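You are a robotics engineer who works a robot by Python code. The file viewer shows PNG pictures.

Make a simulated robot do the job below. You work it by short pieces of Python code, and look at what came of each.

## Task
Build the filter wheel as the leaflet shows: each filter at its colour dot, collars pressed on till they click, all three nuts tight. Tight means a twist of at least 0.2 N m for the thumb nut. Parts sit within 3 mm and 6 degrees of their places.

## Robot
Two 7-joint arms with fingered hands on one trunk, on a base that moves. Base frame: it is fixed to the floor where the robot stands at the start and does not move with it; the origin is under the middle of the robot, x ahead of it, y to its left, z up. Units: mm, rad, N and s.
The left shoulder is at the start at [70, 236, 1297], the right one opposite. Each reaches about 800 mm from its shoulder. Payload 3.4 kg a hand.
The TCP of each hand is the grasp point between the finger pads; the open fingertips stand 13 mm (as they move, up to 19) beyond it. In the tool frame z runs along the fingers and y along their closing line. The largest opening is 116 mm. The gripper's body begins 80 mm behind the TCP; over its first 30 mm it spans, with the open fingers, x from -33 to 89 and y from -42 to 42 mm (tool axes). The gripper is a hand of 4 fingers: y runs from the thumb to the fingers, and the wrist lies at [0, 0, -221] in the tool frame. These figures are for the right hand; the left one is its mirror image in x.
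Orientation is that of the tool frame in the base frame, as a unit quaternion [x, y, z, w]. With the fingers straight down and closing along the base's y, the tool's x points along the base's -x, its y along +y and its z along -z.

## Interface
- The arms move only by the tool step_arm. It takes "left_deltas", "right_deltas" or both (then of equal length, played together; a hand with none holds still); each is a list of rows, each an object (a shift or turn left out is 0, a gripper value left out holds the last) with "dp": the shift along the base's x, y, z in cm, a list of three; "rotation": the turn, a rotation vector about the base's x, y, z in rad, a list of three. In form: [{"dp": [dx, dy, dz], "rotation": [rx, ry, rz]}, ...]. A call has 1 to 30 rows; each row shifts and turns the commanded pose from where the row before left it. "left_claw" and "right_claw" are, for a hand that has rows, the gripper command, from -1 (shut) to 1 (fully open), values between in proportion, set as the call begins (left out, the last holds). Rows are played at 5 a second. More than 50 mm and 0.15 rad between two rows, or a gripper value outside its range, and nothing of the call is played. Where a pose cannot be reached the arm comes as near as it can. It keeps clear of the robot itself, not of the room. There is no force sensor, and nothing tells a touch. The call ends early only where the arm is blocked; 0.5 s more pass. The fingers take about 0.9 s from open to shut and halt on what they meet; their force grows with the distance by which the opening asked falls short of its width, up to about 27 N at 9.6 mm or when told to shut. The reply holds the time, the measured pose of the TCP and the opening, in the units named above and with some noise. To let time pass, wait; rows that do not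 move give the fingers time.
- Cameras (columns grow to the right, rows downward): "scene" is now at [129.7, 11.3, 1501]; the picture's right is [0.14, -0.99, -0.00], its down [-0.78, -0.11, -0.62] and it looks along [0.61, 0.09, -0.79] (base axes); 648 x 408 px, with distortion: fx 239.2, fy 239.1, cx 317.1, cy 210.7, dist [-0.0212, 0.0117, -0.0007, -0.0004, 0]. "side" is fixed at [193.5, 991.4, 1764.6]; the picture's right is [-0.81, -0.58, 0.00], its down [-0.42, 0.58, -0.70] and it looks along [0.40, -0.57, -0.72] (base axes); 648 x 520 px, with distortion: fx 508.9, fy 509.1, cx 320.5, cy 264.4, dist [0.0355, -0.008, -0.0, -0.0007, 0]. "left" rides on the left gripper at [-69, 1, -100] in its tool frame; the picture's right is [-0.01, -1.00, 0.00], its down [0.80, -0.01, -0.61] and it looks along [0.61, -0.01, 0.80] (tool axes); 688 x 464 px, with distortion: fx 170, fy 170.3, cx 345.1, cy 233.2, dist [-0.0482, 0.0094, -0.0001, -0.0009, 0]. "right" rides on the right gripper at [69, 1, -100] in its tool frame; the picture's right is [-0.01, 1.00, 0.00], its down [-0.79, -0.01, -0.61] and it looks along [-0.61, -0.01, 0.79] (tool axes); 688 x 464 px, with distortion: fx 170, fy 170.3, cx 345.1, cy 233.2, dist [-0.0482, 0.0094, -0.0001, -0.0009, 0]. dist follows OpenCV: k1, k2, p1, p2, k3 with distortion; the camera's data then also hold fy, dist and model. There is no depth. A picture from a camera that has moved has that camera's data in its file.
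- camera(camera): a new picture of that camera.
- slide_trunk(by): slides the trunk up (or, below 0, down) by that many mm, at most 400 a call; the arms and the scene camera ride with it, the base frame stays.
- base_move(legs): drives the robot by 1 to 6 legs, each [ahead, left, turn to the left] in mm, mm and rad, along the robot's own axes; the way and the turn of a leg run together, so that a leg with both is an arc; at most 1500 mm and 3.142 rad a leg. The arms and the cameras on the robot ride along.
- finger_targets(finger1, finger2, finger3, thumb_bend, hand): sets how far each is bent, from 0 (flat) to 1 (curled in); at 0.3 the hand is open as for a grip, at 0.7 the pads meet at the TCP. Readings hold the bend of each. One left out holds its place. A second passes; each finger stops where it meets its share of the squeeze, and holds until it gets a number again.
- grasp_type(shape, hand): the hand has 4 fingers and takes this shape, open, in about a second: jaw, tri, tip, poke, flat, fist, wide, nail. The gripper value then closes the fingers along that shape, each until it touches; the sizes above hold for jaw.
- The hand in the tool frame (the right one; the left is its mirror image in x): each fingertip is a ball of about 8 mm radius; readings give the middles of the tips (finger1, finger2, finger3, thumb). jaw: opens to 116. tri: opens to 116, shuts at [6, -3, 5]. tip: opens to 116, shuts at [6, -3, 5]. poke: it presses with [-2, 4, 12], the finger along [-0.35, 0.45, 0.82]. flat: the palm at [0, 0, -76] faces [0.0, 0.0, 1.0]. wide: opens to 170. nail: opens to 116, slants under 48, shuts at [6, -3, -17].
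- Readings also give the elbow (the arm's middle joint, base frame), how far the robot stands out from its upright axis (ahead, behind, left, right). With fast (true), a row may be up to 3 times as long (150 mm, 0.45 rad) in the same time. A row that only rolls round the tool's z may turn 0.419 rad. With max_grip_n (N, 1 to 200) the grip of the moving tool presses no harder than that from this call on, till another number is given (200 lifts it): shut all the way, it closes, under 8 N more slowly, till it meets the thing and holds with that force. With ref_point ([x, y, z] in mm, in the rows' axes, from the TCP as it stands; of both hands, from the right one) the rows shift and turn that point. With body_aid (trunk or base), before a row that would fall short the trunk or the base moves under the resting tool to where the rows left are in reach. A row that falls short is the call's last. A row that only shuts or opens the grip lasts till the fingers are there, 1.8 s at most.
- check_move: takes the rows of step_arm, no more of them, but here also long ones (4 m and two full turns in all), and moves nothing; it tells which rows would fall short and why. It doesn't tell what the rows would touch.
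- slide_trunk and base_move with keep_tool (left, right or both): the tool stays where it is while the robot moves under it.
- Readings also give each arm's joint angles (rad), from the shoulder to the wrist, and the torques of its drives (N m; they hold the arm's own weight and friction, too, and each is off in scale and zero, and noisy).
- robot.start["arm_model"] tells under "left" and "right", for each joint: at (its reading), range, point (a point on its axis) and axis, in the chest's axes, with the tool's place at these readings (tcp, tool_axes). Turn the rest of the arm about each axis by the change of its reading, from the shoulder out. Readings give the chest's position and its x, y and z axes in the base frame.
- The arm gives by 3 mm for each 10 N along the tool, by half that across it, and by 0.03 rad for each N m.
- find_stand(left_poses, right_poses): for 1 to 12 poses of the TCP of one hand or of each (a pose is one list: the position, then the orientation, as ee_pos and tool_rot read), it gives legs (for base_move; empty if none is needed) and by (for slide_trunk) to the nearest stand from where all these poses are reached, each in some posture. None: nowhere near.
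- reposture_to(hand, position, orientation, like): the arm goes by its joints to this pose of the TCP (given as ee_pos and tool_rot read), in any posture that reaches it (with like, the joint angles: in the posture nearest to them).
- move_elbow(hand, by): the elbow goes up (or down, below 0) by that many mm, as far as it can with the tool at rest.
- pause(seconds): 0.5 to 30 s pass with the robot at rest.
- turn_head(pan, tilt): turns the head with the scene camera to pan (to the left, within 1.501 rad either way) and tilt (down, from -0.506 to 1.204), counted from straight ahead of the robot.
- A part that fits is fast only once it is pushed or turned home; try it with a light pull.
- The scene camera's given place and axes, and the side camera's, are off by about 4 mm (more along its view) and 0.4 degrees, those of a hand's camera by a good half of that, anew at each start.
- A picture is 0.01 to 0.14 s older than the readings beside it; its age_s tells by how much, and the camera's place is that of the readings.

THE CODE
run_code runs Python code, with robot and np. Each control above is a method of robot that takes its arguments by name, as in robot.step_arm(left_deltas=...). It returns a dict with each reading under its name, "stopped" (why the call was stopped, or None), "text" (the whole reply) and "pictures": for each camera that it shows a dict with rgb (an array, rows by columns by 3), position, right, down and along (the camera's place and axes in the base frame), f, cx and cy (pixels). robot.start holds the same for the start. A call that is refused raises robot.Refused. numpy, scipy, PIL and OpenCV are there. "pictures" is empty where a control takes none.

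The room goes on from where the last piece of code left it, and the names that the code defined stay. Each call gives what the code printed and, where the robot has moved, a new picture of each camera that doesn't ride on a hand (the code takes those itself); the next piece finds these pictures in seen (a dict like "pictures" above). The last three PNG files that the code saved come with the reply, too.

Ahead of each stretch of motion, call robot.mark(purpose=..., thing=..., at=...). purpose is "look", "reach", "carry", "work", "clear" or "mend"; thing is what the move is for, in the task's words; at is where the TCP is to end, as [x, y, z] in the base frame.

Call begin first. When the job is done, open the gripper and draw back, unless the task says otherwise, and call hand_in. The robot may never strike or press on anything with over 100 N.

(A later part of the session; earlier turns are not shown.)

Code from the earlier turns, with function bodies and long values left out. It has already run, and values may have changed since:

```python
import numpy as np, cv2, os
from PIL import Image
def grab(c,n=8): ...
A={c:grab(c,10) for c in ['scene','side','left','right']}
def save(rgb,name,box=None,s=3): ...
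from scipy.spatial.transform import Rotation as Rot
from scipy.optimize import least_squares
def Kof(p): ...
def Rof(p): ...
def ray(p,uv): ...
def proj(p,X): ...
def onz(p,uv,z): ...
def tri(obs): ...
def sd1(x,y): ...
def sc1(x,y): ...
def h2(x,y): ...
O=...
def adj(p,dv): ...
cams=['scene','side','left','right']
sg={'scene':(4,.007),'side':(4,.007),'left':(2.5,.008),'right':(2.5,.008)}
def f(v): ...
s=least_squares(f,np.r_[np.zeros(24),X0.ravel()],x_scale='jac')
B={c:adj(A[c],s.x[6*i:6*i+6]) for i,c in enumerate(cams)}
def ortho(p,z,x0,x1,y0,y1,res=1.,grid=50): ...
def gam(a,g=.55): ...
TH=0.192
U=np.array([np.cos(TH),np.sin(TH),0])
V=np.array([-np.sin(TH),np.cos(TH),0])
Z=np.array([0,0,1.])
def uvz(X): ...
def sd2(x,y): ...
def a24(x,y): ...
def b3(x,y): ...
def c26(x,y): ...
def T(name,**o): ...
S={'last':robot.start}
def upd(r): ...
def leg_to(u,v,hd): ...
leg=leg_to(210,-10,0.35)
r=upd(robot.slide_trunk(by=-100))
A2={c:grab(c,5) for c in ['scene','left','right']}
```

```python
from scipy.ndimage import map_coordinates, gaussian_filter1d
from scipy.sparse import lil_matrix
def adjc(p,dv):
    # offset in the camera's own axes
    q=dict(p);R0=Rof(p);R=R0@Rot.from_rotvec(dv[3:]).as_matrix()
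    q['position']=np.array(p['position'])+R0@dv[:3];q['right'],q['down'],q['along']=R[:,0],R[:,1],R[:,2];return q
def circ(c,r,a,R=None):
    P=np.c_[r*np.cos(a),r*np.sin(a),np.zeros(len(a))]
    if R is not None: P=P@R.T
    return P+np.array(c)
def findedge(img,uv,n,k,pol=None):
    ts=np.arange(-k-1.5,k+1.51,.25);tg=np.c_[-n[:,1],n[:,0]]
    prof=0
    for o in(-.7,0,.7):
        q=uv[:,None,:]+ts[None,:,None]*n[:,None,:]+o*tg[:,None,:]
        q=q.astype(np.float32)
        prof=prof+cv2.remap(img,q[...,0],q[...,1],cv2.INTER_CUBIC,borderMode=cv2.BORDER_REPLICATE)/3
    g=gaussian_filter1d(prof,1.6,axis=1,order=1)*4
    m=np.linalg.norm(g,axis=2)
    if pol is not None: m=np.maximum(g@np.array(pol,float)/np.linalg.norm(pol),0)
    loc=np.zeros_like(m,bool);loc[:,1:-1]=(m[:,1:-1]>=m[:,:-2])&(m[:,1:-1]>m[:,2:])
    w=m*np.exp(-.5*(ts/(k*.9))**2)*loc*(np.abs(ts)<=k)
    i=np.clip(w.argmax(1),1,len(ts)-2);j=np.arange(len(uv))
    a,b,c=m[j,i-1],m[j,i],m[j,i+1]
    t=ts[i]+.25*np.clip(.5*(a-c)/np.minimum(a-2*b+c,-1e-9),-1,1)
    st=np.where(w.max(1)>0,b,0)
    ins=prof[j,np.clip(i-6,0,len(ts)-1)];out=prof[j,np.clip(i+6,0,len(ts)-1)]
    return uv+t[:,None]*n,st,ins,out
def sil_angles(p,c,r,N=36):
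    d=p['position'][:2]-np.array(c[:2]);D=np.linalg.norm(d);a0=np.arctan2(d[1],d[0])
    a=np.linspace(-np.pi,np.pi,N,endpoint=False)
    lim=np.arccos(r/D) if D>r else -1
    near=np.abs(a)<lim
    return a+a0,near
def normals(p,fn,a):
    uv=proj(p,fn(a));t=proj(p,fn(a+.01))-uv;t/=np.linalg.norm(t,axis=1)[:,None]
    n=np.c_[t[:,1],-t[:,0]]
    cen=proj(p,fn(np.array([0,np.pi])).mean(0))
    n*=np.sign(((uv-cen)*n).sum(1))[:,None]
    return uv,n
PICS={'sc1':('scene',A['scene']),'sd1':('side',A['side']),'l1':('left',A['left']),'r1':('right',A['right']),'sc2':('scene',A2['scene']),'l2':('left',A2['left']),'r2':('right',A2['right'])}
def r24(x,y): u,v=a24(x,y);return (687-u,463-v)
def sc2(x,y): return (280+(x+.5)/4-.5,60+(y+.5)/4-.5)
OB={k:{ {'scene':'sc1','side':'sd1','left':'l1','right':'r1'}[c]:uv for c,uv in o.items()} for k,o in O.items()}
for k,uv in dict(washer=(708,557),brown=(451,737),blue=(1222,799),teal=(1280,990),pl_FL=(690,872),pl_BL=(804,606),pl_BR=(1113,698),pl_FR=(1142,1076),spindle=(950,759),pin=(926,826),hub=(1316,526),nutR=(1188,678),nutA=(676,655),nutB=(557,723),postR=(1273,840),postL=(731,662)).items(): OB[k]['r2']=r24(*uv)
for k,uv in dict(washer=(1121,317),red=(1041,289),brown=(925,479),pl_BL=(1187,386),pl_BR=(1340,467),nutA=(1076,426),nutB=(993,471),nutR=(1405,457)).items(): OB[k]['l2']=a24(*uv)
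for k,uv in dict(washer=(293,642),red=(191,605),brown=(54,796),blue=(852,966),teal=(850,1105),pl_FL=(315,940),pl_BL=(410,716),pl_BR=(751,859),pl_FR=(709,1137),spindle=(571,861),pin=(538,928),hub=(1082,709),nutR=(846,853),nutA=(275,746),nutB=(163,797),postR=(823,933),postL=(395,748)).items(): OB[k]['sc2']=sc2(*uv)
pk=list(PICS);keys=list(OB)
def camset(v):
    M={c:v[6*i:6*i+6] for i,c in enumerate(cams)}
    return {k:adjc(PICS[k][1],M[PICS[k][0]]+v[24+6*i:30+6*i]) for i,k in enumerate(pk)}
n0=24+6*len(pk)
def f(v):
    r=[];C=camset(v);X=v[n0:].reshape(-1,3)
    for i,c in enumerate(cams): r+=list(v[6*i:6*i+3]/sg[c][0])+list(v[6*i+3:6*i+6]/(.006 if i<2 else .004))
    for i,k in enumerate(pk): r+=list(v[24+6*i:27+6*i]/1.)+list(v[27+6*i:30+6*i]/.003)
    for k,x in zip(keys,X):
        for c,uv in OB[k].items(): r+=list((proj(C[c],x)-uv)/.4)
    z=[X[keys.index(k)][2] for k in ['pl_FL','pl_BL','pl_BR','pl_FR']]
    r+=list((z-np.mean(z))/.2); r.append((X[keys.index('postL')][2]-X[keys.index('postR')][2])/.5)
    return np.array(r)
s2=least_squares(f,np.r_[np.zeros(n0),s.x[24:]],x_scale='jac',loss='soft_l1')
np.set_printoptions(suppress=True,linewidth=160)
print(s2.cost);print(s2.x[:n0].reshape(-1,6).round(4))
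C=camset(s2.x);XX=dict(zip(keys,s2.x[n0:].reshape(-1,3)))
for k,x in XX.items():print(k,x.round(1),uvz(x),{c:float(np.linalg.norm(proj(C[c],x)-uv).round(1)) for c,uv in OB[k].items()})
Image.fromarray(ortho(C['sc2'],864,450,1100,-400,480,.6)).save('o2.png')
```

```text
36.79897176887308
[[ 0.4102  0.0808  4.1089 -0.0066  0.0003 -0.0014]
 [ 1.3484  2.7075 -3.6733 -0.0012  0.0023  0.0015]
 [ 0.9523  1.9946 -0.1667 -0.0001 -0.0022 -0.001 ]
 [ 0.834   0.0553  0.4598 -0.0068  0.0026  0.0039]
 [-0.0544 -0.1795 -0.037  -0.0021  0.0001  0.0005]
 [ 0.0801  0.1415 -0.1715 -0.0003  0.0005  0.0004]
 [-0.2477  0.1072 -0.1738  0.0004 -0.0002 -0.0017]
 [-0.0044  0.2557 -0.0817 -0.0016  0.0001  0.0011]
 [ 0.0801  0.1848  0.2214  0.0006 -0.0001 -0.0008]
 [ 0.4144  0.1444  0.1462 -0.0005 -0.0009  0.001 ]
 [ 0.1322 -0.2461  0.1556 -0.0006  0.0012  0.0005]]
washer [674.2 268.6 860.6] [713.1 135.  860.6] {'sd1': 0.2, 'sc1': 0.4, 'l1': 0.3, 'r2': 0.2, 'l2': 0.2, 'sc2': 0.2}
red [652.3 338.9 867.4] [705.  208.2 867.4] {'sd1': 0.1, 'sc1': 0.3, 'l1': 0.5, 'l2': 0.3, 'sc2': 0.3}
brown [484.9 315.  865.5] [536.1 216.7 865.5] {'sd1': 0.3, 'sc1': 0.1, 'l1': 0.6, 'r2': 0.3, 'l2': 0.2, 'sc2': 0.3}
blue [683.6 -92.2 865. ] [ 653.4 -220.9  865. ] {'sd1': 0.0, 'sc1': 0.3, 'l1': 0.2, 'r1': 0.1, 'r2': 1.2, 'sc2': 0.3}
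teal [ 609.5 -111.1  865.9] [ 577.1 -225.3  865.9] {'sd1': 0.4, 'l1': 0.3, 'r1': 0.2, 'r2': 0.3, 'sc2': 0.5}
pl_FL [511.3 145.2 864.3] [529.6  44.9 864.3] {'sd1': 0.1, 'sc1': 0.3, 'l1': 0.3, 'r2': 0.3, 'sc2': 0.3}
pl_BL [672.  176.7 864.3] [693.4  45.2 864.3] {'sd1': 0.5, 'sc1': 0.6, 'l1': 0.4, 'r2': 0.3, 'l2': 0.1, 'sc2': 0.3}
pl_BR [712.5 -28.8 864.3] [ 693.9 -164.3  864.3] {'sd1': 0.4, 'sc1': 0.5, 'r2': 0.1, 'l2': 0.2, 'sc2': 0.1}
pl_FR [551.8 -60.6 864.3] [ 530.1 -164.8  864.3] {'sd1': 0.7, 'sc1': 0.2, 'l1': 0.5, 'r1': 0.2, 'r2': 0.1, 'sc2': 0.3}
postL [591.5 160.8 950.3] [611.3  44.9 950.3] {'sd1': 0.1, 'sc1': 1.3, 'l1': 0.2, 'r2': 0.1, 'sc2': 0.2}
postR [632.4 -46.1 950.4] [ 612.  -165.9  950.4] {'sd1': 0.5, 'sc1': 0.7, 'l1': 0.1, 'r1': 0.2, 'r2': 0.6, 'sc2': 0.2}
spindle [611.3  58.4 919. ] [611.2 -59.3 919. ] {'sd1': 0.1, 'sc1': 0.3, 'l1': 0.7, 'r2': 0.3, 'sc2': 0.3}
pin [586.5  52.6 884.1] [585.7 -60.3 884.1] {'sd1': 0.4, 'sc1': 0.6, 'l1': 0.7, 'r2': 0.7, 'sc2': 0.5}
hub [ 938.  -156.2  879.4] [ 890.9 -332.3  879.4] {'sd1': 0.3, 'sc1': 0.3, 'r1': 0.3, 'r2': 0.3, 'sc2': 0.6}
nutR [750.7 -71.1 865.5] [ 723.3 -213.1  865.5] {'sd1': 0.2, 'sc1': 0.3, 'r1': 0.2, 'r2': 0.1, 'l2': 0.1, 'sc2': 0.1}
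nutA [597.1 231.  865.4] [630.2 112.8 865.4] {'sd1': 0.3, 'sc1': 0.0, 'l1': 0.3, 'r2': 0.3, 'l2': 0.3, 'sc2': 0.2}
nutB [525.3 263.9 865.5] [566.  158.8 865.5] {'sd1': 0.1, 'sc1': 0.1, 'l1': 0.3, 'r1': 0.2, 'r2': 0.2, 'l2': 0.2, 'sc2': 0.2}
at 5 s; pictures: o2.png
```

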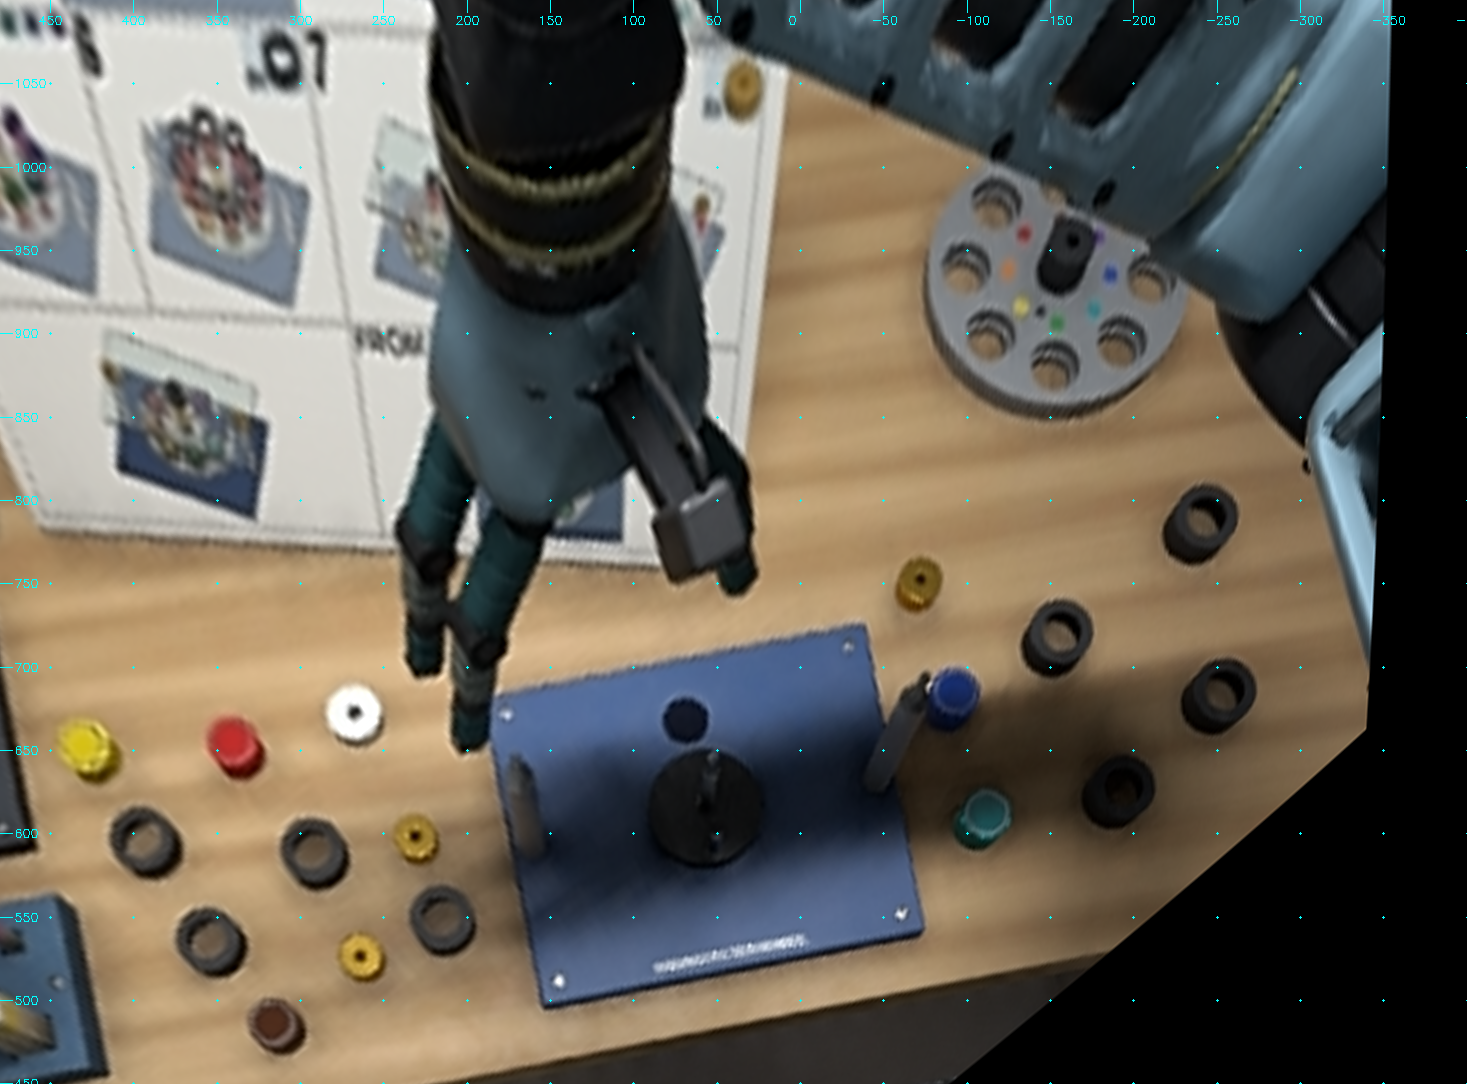

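```python
W={'zt':854.,'washer_r':16.,'washer_h':5.,'filter_r':14.5,'filter_h':12.,'collar_r':18.,'collar_h':10.,'nut_r':13.,'nut_h':10.,'wheel_r':78.,'wheel_h':8.}
OBJ={'washer':('washer',674.2,268.6),'red':('filter',652.3,338.9),'brown':('filter',484.9,315),'blue':('filter',683.6,-92.2),'teal':('filter',609.5,-111.1),'yellow':('filter',652,428),
'nutR':('nut',750.7,-71.1),'nutA':('nut',597.1,231),'nutB':('nut',525.3,263.9),
'cL1':('collar',596,394),'cL2':('collar',590,292),'cL3':('collar',536,354),'cL4':('collar',549,215),
'cR1':('collar',720,-156),'cR2':('collar',788,-242),'cR3':('collar',685,-254),'cR4':('collar',627,-193),'wheel':('wheel',936,-155)}
for k,(t,x,y) in OBJ.items(): W[k+'_x']=float(x);W[k+'_y']=float(y)
for k,x in XX.items():
    for i,c in enumerate('xyz'): W['p_'+k+c]=float(x[i])
for i,c in enumerate(cams):
    for j in range(6): W[f'm_{c}{j}']=float(s2.x[6*i+j])
for i,k in enumerate(pk):
    for j in range(6): W[f'n_{k}{j}']=float(s2.x[24+6*i+j])
def camW(W,k):
    c,p=PICS[k];return adjc(p,np.array([W[f'm_{c}{j}']+W[f'n_{k}{j}'] for j in range(6)]))
def woodlike(c): 
    return (c[:,0]>c[:,1]*1.08)&(c[:,1]>c[:,2]*1.12)&(c[:,0]<c[:,1]*1.6)&(c[:,1]<c[:,2]*2.0)&(c[:,0]>25)
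def silpts(W,o,a,near):
    t=OBJ[o][0];X=circ([W[o+'_x'],W[o+'_y'],0],W[t+'_r'],a);X[:,2]=W['zt']+np.where(near,0,W[t+'_h']);return X
def get_sil(W,k,o,kk):
    p=camW(W,k);t=OBJ[o][0];c=[W[o+'_x'],W[o+'_y']]
    cc=(np.r_[c,W['zt']]-p['position'])@Rof(p)
    if cc[2]<30 or np.hypot(*cc[:2])>2.2*cc[2]: return None
    px=W[t+'_r']*p['f']/cc[2];N=int(np.clip(px*3,16,90))
    a,near=sil_angles(p,c,W[t+'_r'],N)
    uv,n=normals(p,lambda b:silpts(W,o,b,near if len(b)==len(near) else np.zeros(len(b),bool)),a)
    _,n1=normals(p,lambda b:circ([*c,W['zt']],W[t+'_r'],b),a);n=n1
    img=np.asarray(p['rgb'],np.float32);h,w=img.shape[:2]
    e,st,ins,out=findedge(img,uv,n,kk)
    ok=(uv[:,0]>4)&(uv[:,0]<w-5)&(uv[:,1]>4)&(uv[:,1]<h-5)&(st>8)&woodlike(out)
    if t in('collar','wheel','washer'): ok&=~woodlike(ins)
    if ok.sum()<.45*N: return None
    return dict(k=k,o=o,a=a[ok],near=near[ok],e=e[ok],n=n[ok])
def solveW(W,names,blocks,loss='soft_l1'):
    # blocks: list of (fn(W)->residuals, deps)
    W=dict(W)
    for it in range(6):
        idx={n:i for i,n in enumerate(names)};H=np.zeros((len(names),)*2);g=np.zeros(len(names));cost=0
        for fn,deps,rob in blocks:
            r=np.atleast_1d(fn(W));d=[n for n in deps if n in idx]
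            if not d: continue
            J=np.zeros((len(r),len(d)))
            for j,n in enumerate(d):
                o=W[n];W[n]=o+1e-5;J[:,j]=(np.atleast_1d(fn(W))-r)/1e-5;W[n]=o
            w=1/(1+(r/1.5)**2) if rob else np.ones(len(r))
            ii=[idx[n] for n in d];H[np.ix_(ii,ii)]+=J.T@(J*w[:,None]);g[ii]+=J.T@(w*r);cost+=(w*r*r).sum()
        H+=1e-6*np.eye(len(names));dx=-np.linalg.solve(H,g)
        for n,i in idx.items(): W[n]+=dx[i]
    sd=dict(zip(names,np.sqrt(np.diag(np.linalg.inv(H)))))
    return W,sd,cost
def camdeps(k): return [f'm_{PICS[k][0]}{j}' for j in range(6)]+[f'n_{k}{j}' for j in range(6)]
def base_blocks():
    b=[]
    for c in cams:
        d=[f'm_{c}{j}' for j in range(6)];s_=np.array([3,3,5,.006,.006,.006]) if c in('scene','side') else np.array([1.6,1.6,2.6,.004,.004,.004])
        b.append((lambda W,d=d,s_=s_:np.array([W[n] for n in d])/s_,d,False))
    for k in PICS:
        d=[f'n_{k}{j}' for j in range(6)];s_=np.array([1,1,1,.003,.003,.003])
        b.append((lambda W,d=d,s_=s_:np.array([W[n] for n in d])/s_,d,False))
    for o,ob in OB.items():
        d=['p_'+o+c for c in 'xyz']
        for k,uv in ob.items():
            b.append((lambda W,d=d,k=k,uv=uv:(proj(camW(W,k),np.array([W[n] for n in d]))-uv)/.4,d+camdeps(k),True))
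    d=['p_'+k+'z' for k in ['pl_FL','pl_BL','pl_BR','pl_FR']]
    b.append((lambda W,d=d:(np.array([W[n] for n in d])-np.mean([W[n] for n in d]))/.15,d,False))
    return b
def sil_block(E,s=.4):
    o=E['o'];t=OBJ[o][0]
    return (lambda W:((proj(camW(W,E['k']),silpts(W,o,E['a'],E['near']))-E['e'])*E['n']).sum(1)/s,camdeps(E['k'])+['zt',o+'_x',o+'_y',t+'_r',t+'_h'],True)
for kk in (2.5,1.8,1.3):
    ES=[e for k in PICS for o in OBJ if (e:=get_sil(W,k,o,kk)) is not None]
    W,sd,cost=solveW(W,list(W),base_blocks()+[sil_block(e) for e in ES]);print(cost,sum(len(e['a']) for e in ES))
for n in W:
    if n[:2] not in('n_',): print(n,round(W[n],4 if n[0]=='m' else 1),round(sd[n],4 if n[0]=='m' else 2),end=' | ')
def show(k,ES,name,box,s=4,g=.7):
    p=camW(W,k);a=gam(p['rgb'],g)[box[1]:box[3],box[0]:box[2]].astype(np.float32)
    a=np.ascontiguousarray(np.clip(cv2.resize(a,None,fx=s,fy=s,interpolation=cv2.INTER_CUBIC),0,255).astype(np.uint8))
    for E in ES:
        if E['k']!=k: continue
        for q in proj(p,silpts(W,E['o'],E['a'],E['near'])): cv2.circle(a,tuple(np.round((q-box[:2]+.5)*s-.5).astype(int).tolist()),1,(255,0,255),-1)
    Image.fromarray(a).save(name)
show('r2',ES,'a.png',(0,0,560,300),3)
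show('l2',ES,'b.png',(360,60,660,260),5)
```

```text
716.7270477702529 1903
676.5013427158837 1957
653.134947423169 1973
zt 852.0 1.74 | washer_r 14.6 0.14 | washer_h 8.7 0.46 | filter_r 14.7 0.07 | filter_h 13.8 0.2 | collar_r 18.9 0.07 | collar_h 11.9 0.15 | nut_r 11.5 0.09 | nut_h 13.8 0.27 | wheel_r 77.3 0.57 | wheel_h 7.0 1.04 | washer_x 674.1 1.49 | washer_y 269.1 1.21 | red_x 650.9 1.45 | red_y 340.3 1.22 | brown_x 483.3 1.21 | brown_y 316.0 1.08 | blue_x 681.6 1.73 | blue_y -90.9 1.56 | teal_x 609.3 1.62 | teal_y -109.2 1.55 | yellow_x 647.9 1.45 | yellow_y 427.5 1.29 | nutR_x 750.5 1.86 | nutR_y -71.2 1.59 | nutA_x 596.2 1.36 | nutA_y 231.4 1.14 | nutB_x 524.3 1.25 | nutB_y 264.5 1.09 | cL1_x 594.6 1.35 | cL1_y 395.0 1.21 | cL2_x 588.4 1.34 | cL2_y 293.0 1.14 | cL3_x 534.7 1.26 | cL3_y 355.7 1.14 | cL4_x 548.1 1.29 | cL4_y 215.8 1.1 | cR1_x 719.5 1.87 | cR1_y -154.8 1.72 | cR2_x 788.2 2.11 | cR2_y -241.3 1.97 | cR3_x 684.7 1.91 | cR3_y -252.9 1.92 | cR4_x 626.7 1.74 | cR4_y -192.5 1.73 | wheel_x 935.4 2.6 | wheel_y -152.5 1.97 | p_washerx 673.5 1.53 | p_washery 269.0 1.27 | p_washerz 858.6 1.89 | p_redx 651.5 1.5 | p_redy 339.4 1.29 | p_redz 865.4 1.95 | p_brownx 483.9 1.24 | p_browny 315.1 1.18 | p_brownz 863.9 1.84 | p_bluex 682.7 1.8 | p_bluey -91.6 1.67 | p_bluez 863.7 2.05 | p_tealx 608.6 1.65 | p_tealy -110.3 1.68 | p_tealz 865.2 1.97 | p_pl_FLx 510.5 1.31 | p_pl_FLy 145.3 1.17 | p_pl_FLz 862.9 1.78 | p_pl_BLx 671.1 1.55 | p_pl_BLy 177.0 1.28 | p_pl_BLz 862.9 1.78 | p_pl_BRx 711.6 1.8 | p_pl_BRy -28.3 1.54 | p_pl_BRz 863.0 1.78 | p_pl_FRx 551.1 1.51 | p_pl_FRy -60.4 1.45 | p_pl_FRz 863.0 1.78 | p_postLx 591.0 1.38 | p_postLy 161.0 1.19 | p_postLz 948.7 1.82 | p_postRx 631.7 1.58 | p_postRy -45.2 1.48 | p_postRz 949.8 1.74 | p_spindlex 610.7 1.51 | p_spindley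 58.8 1.31 | p_spindlez 917.8 2.05 | p_pinx 585.7 1.5 | p_piny 52.8 1.33 | p_pinz 882.7 2.27 | p_hubx 936.2 2.8 | p_huby -154.4 2.14 | p_hubz 878.2 2.11 | p_nutRx 749.6 1.96 | p_nutRy -70.3 1.68 | p_nutRz 864.3 1.94 | p_nutAx 596.2 1.4 | p_nutAy 231.3 1.2 | p_nutAz 863.7 1.88 | p_nutBx 524.3 1.29 | p_nutBy 264.0 1.16 | p_nutBz 863.7 1.83 | m_scene0 0.8295 1.3999 | m_scene1 -0.6439 1.5277 | m_scene2 4.9754 1.6979 | m_scene3 -0.0098 0.0024 | m_scene4 -0.0015 0.0025 | m_scene5 -0.0027 0.0025 | m_side0 -2.0068 2.1288 | m_side1 0.2021 1.8961 | m_side2 -6.1243 3.0441 | m_side3 -0.0041 0.0029 | m_side4 0.0046 0.003 | m_side5 -0.0022 0.0031 | m_left0 1.0391 1.1189 | m_left1 1.1896 1.2665 | m_left2 0.0105 1.4888 | m_left3 -0.0022 0.0023 | m_left4 -0.0033 0.0022 | m_left5 -0.0023 0.0023 | m_right0 1.2874 1.2509 | m_right1 -0.3252 1.2243 | m_right2 2.1441 1.5035 | m_right3 -0.0033 0.0021 | m_right4 0.0029 0.0022 | m_right5 0.0019 0.0023 |
at 5 s; pictures: a.png, b.png
```

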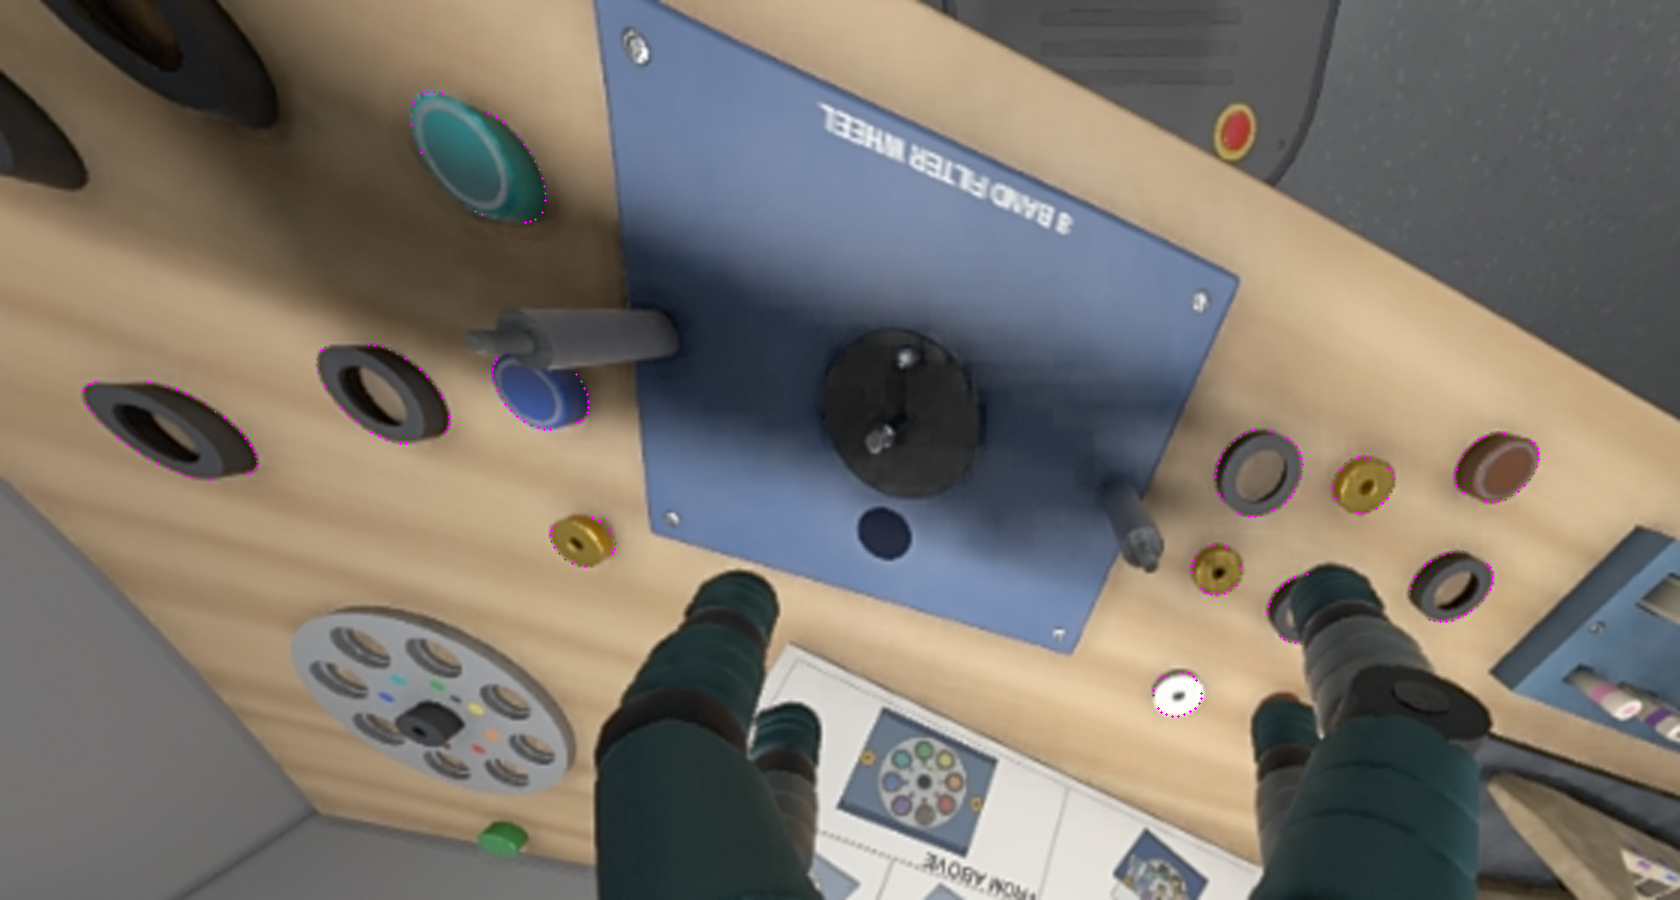

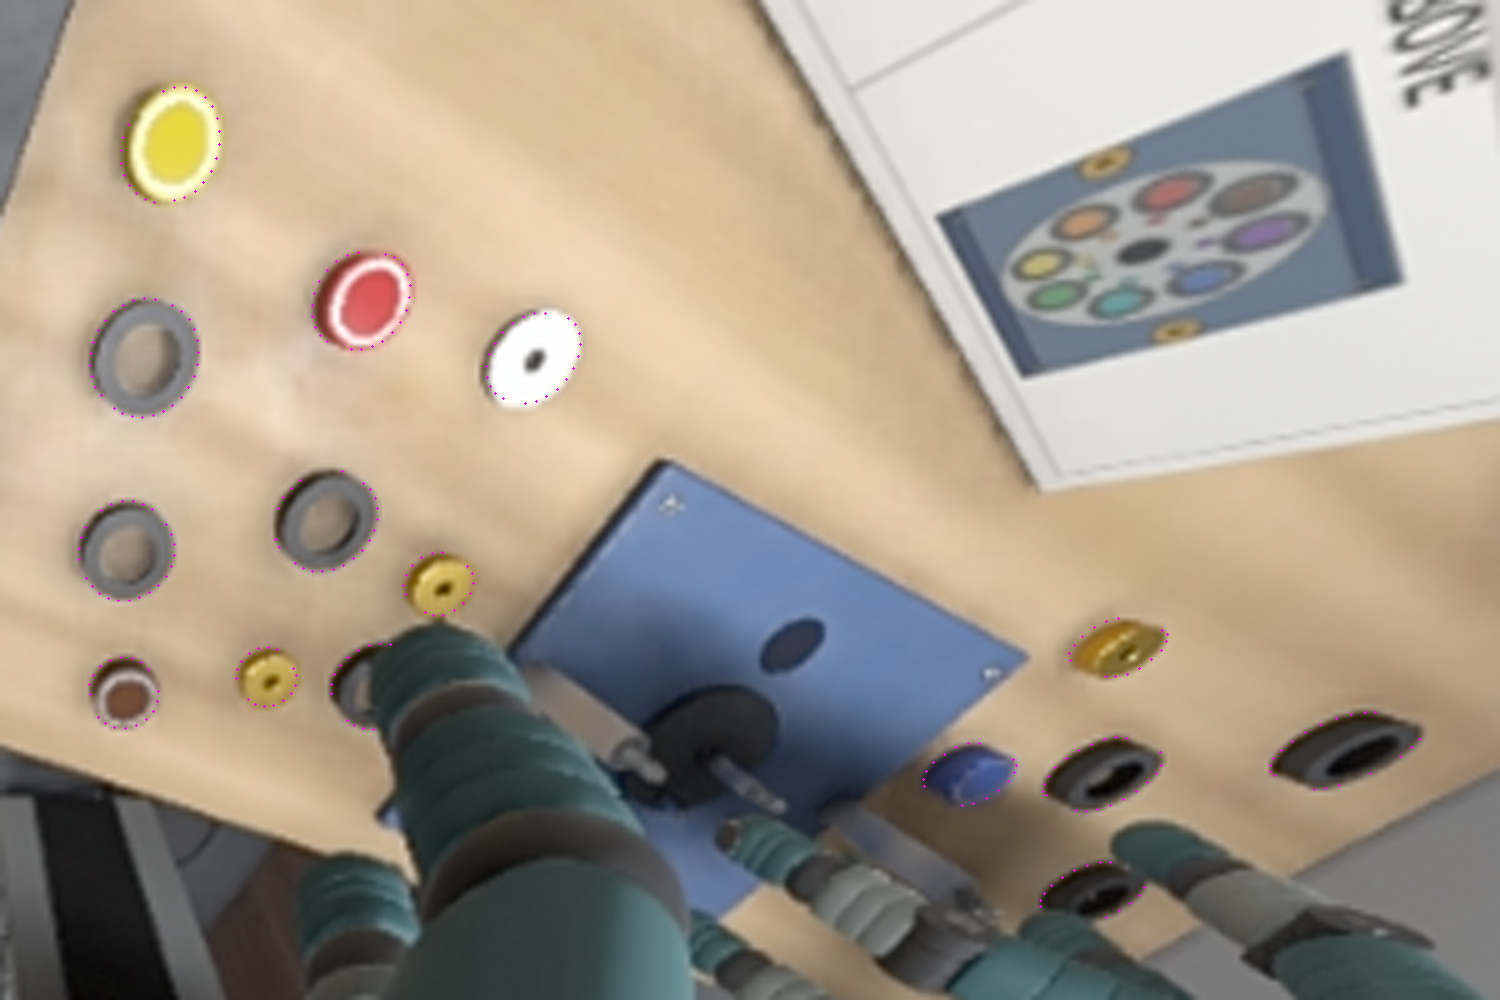

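```python
R0=Rot.from_quat([0,1,0,0])
def RY(psi,tilt=None):
    R=Rot.from_rotvec([0,0,psi])*R0
    return R if tilt is None else Rot.from_rotvec(tilt)*R
def meas(h,r=None):
    r=r or S['last'];return np.array(r[h+'_ee_pos'],float),Rot.from_quat(r[h+'_tool_rot'])
def yaw_of(R): y=R.apply([0,1,0]);return np.arctan2(-y[0],y[1])
CMD={'left':[np.array([529.3,447.6,1121.8]),RY(.537)],'right':[np.array([609.5,124.5,1020.5]),RY(.537)]}
def plan(h,wps,vmax=45.,wmax=.14,n=None,blend=25.,ease=True):
    # wps: list of (pos,Rot or None[,rotvec for the leg]); smooth path -> list of poses
    p0,Ra=CMD[h];P=[np.array(p0,float)];RV=[];Rs=[Ra]
    for w in wps:
        P.append(np.array(w[0],float));Rb=w[1] if len(w)>1 and w[1] is not None else Rs[-1]
        rv=np.array(w[2],float) if len(w)>2 else (Rb*Rs[-1].inv()).as_rotvec()
        RV.append(rv);Rs.append(Rot.from_rotvec(rv)*Rs[-1])
    L=np.array([max(np.linalg.norm(P[i+1]-P[i])/vmax,np.linalg.norm(RV[i])/wmax,1e-6) for i in range(len(RV))]);cum=np.r_[0,np.cumsum(L)]
    def at(s):
        s=min(max(s,0),cum[-1]);i=min(np.searchsorted(cum,s,'right')-1,len(L)-1);f=(s-cum[i])/L[i]
        return P[i]+f*(P[i+1]-P[i]),Rot.from_rotvec(RV[i]*f)*Rs[i]
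    T=cum[-1];N=max(int(np.ceil(T+(1.6 if ease else 0)-1e-6)),1)
    if n: N=max(N,n)
    w=np.ones(N)
    if ease and N>=3: w[0]=.45;w[-1]=.3;w[-2]=.7 if N>3 else w[-2]
    while (w/w.sum()*T).max()>1.04: w=np.insert(w,1,1.)
    ss=np.cumsum(w)/w.sum()*T;out=[]
    for s in ss:
        b=min(blend/vmax,s,T-s);p=np.mean([at(s+d)[0] for d in np.linspace(-b,b,7)],0)
        out.append((p,at(s)[1]))
    return out
def rows_of(h,poses):
    p,R=CMD[h];rows=[]
    for q,Rq in poses:
        rows.append({'dp':[float(x) for x in (q-p)/10],'rotation':[float(x) for x in (Rq*R.inv()).as_rotvec()]});p,R=q,Rq
    return rows
def claw_of(o): return float(np.clip(o/116*2-1,-1,1))
def brief(h,r=None):
    r=r or S['last'];p,R=meas(h,r)
    print(h,'t',r['clock'],'pos',p,'err',(p-CMD[h][0]).round(1),'rerr',(R*CMD[h][1].inv()).as_rotvec().round(3),'yaw',round(yaw_of(R),3),'open',r[h+'_opening'],'\n  q',r[h+'_joint angles'],'tq',r[h+'_joint torques'],'\n  elbow',r[h+'_elbow'],'tips',r[h+'_fingertips'],r[h+'_bend'])
def play(poses,opening={},quiet=False,**kw):
    n=max(len(v) for v in poses.values())
    poses={h:v+[v[-1]]*(n-len(v)) for h,v in poses.items()}
    for i in range(0,n,30):
        a=dict(kw)
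        for h,v in poses.items():
            a[h+'_deltas']=rows_of(h,v[i:i+30])
            if h in opening and i==0: a[h+'_claw']=claw_of(opening[h])
        r=upd(robot.step_arm(**a))
        for h,v in poses.items(): CMD[h]=list(v[i:i+30][-1])
        if r.get('stopped'): print(r['text']);break
    if not quiet:
        for h in poses: brief(h)
    return r
def go(h,wps,opening=None,quiet=False,grip=None,**kw):
    return play({h:plan(h,wps,**kw)},{} if opening is None else {h:opening},quiet,**({} if grip is None else {'max_grip_n':grip}))
def chk(h,wps,**kw):
    r=robot.check_move(**{h+'_deltas':rows_of(h,plan(h,wps,**kw))[:30]});print(r['text'][:900]);return r
robot.mark(purpose='reach',thing='washer',at=[674,269,860])
r=upd(robot.grasp_type(shape='nail',hand='left'));brief('left')
robot.mark(purpose='reach',thing='wheel',at=[936,-154,872])
r=upd(robot.grasp_type(shape='tri',hand='right'));brief('right')
chk('left',[([674,269,930],RY(TH)),([674,269,860],None)])
chk('right',[([760,-80,1010],None),([936,-154,960],RY(.3)),([936,-154,870],None)])
save(np.rot90(gam(grab('right',2)['rgb'],.8),2),'a.png',s=1.6)
save(gam(grab('left',2)['rgb'],.8),'b.png',s=1.6)
```

```text
left t 5.5 pos [ 529.6  448.8 1120. ] err [ 0.3  1.2 -1.8] rerr [-0.001  0.002 -0.   ] yaw 0.537 open 115.7 
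  q [1.609, 0.717, -1.166, 1.606, -1.524, 1.998, -0.667] tq [13.26, -0.22, 5.01, -0.05, -0.01, -0.06, 0.01] 
  elbow [255.4, 518.4, 1217.2] tips [[-19.0, 65.6, 4.6], [19.7, 66.4, 5.5], [18.7, -67.1, 4.2], [-18.5, -66.1, 4.9]] [0.3, 0.3, 0.3, 0.3]
right t 6.5 pos [ 609.4  124.6 1021.4] err [-0.1  0.1  0.9] rerr [-0.001  0.002 -0.   ] yaw 0.537 open 115.8 
  q [1.157, 0.642, -0.981, 2.079, 1.426, -2.012, -0.265] tq [9.21, 0.38, 5.42, 0.56, 0.05, 0.04, -0.13] 
  elbow [655.7, -149.5, 1116.3] tips [[18.6, 66.6, 5.0], [-18.4, 65.7, 5.7], [-18.4, -66.2, 5.3], [18.7, -65.9, 5.0]] [0.3, 0.3, 0.3, 0.3]
every row is in reach
left fingertips at the last pose, as now bent (base frame): [[679.0, 337.0, 854.0], [642.0, 330.0, 854.0], [667.0, 201.0, 854.0], [704.0, 208.0, 854.0]]
every row is in reach
right fingertips at the last pose, as now bent (base frame): [[898.0, -97.0, 865.0], [934.0, -86.0, 865.0], [973.0, -212.0, 865.0], [937.0, -223.0, 865.0]]
at 6 s; pictures: scene, side, a.png, b.png
```

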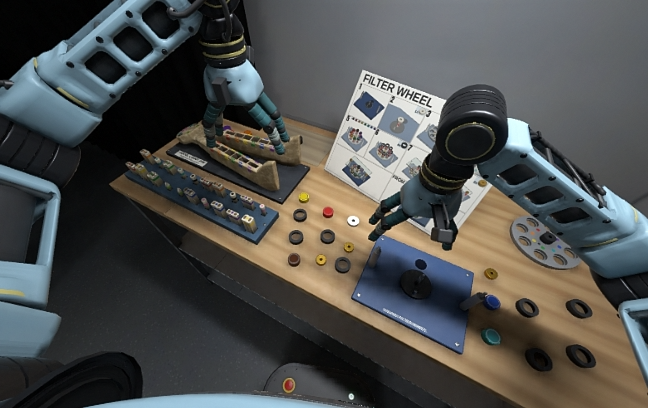

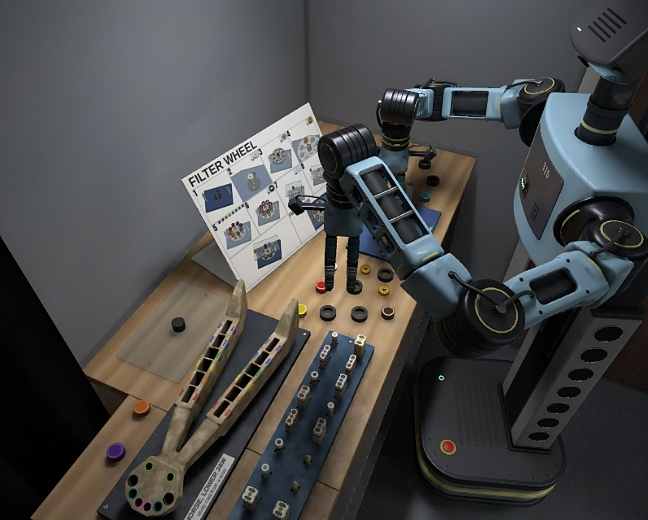

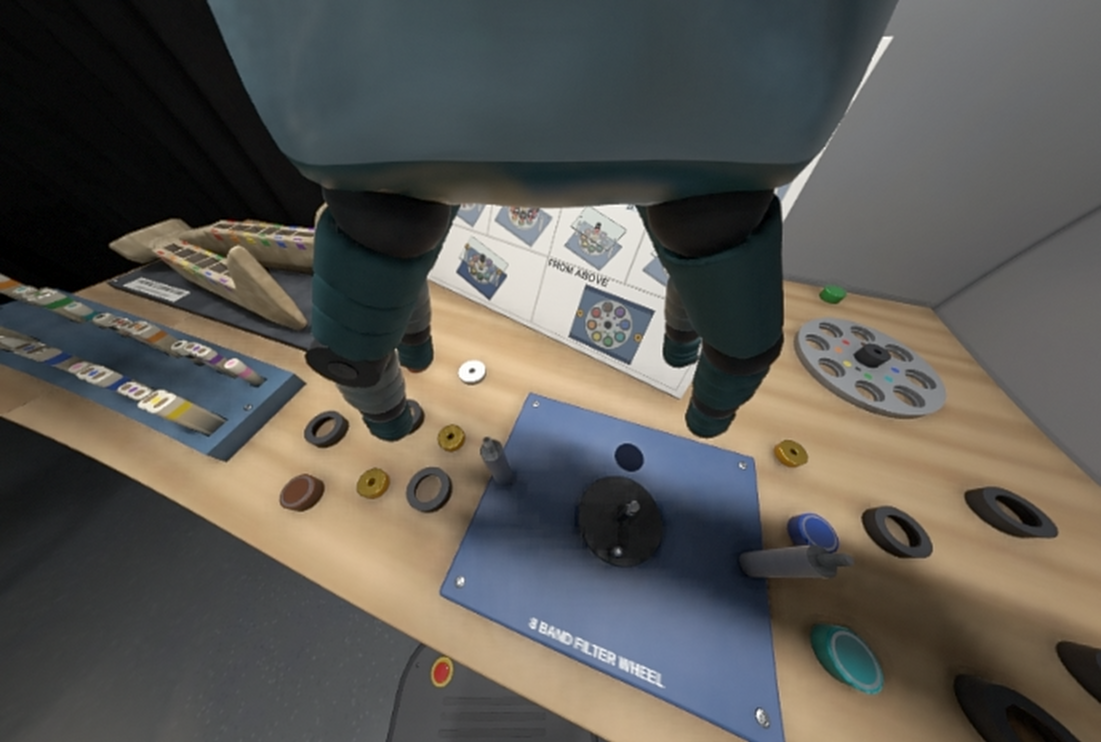

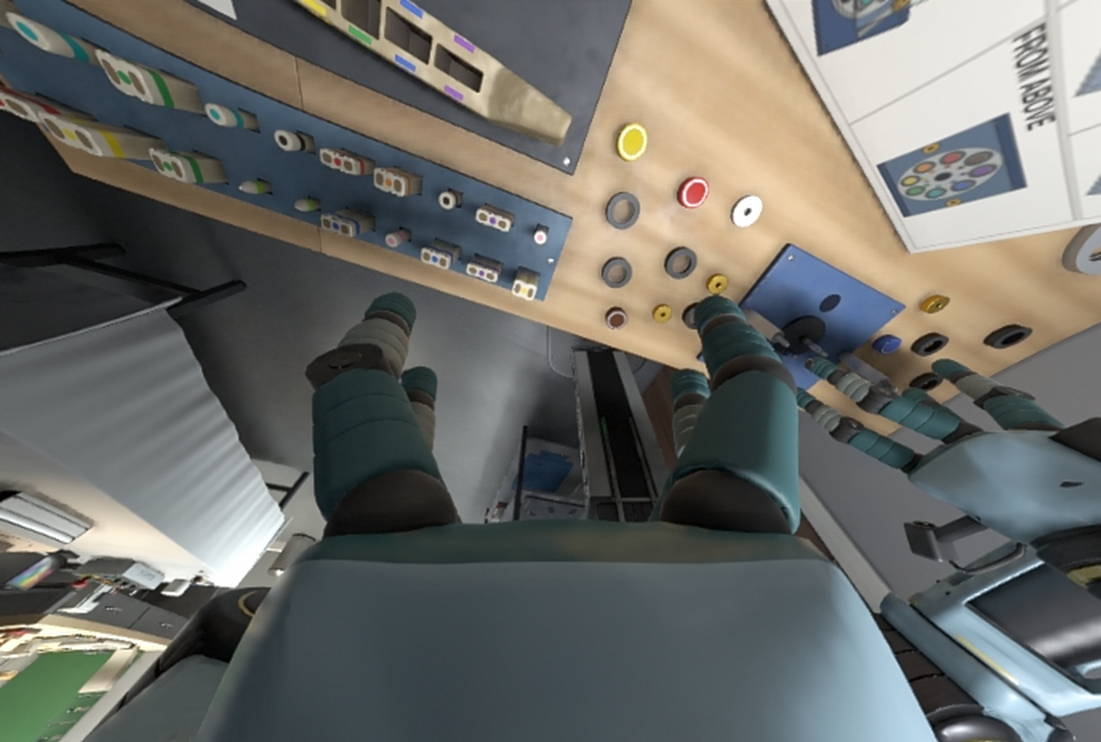

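```python
def P(u,v,z): return u*U+v*V+z*Z
r=robot.check_move(right_deltas=rows_of('right',plan('right',[(P(720,-70,1015),None)])));print({k:v for k,v in r.items() if k!='text'})
robot.mark(purpose='reach',thing='washer',at=[674,269,925])
pr=plan('right',[(P(715,-75,1020),RY(.5)),(P(815,-215,1000),RY(.42)),(P(885,-328,965),RY(.35))])
pl=plan('left',[([590,380,1085],RY(.4)),([680,272,985],RY(TH)),([680,272,925],None)],n=len(pr)+3)
r=play({'left':pl,'right':pr},{'left':42,'right':50})
print(uvz(r['right_elbow']))
L3=grab('left',4);R3=grab('right',4)
save(np.rot90(gam(R3['rgb'],.8),2),'a.png',s=2.2)
save(gam(L3['rgb'],.8),'b.png',s=2.2)
```

```text
{'stopped': None, 'every row is in reach': '', 'right fingertips at the last pose, as now bent (base frame)': [[670.0, 115.0, 1010.0], [702.0, 134.0, 1010.0], [770.0, 21.0, 1010.0], [737.0, 2.0, 1010.0]], 'pictures': {}}
left t 10.9 pos [679.2 271.7 923.9] err [-0.8 -0.3 -1.1] rerr [-0.004 -0.     0.004] yaw 0.196 open 41.3 
  q [1.468, 0.031, -1.573, 1.052, -1.658, 1.51, -0.888] tq [15.41, -0.35, 4.58, 0.48, 0.0, -0.03, 0.04] 
  elbow [393.9, 391.8, 1163.4] tips [[-19.1, 27.3, -15.1], [18.7, 27.1, -15.0], [18.7, -26.0, -15.4], [-19.3, -27.4, -14.7]] [0.6, 0.6, 0.6, 0.48]
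right t 10.9 pos [ 930.9 -153.7  964.1] err [-0.4 -0.6 -0.9] rerr [ 0.001  0.004 -0.002] yaw 0.348 open 49.8 
  q [1.347, 1.058, -1.206, 0.97, 1.384, -1.649, -1.497] tq [10.04, 1.89, 4.96, 0.34, 0.02, 0.0, -0.15] 
  elbow [639.3, -254.3, 1170.0] tips [[19.3, 33.6, 5.0], [-19.4, 33.0, 5.4], [-19.1, -32.8, 4.2], [18.8, -32.6, 5.4]] [0.53, 0.53, 0.53, 0.53]
[ 579.  -371.6 1170. ]
at 11 s; pictures: scene, side, a.png, b.png
```

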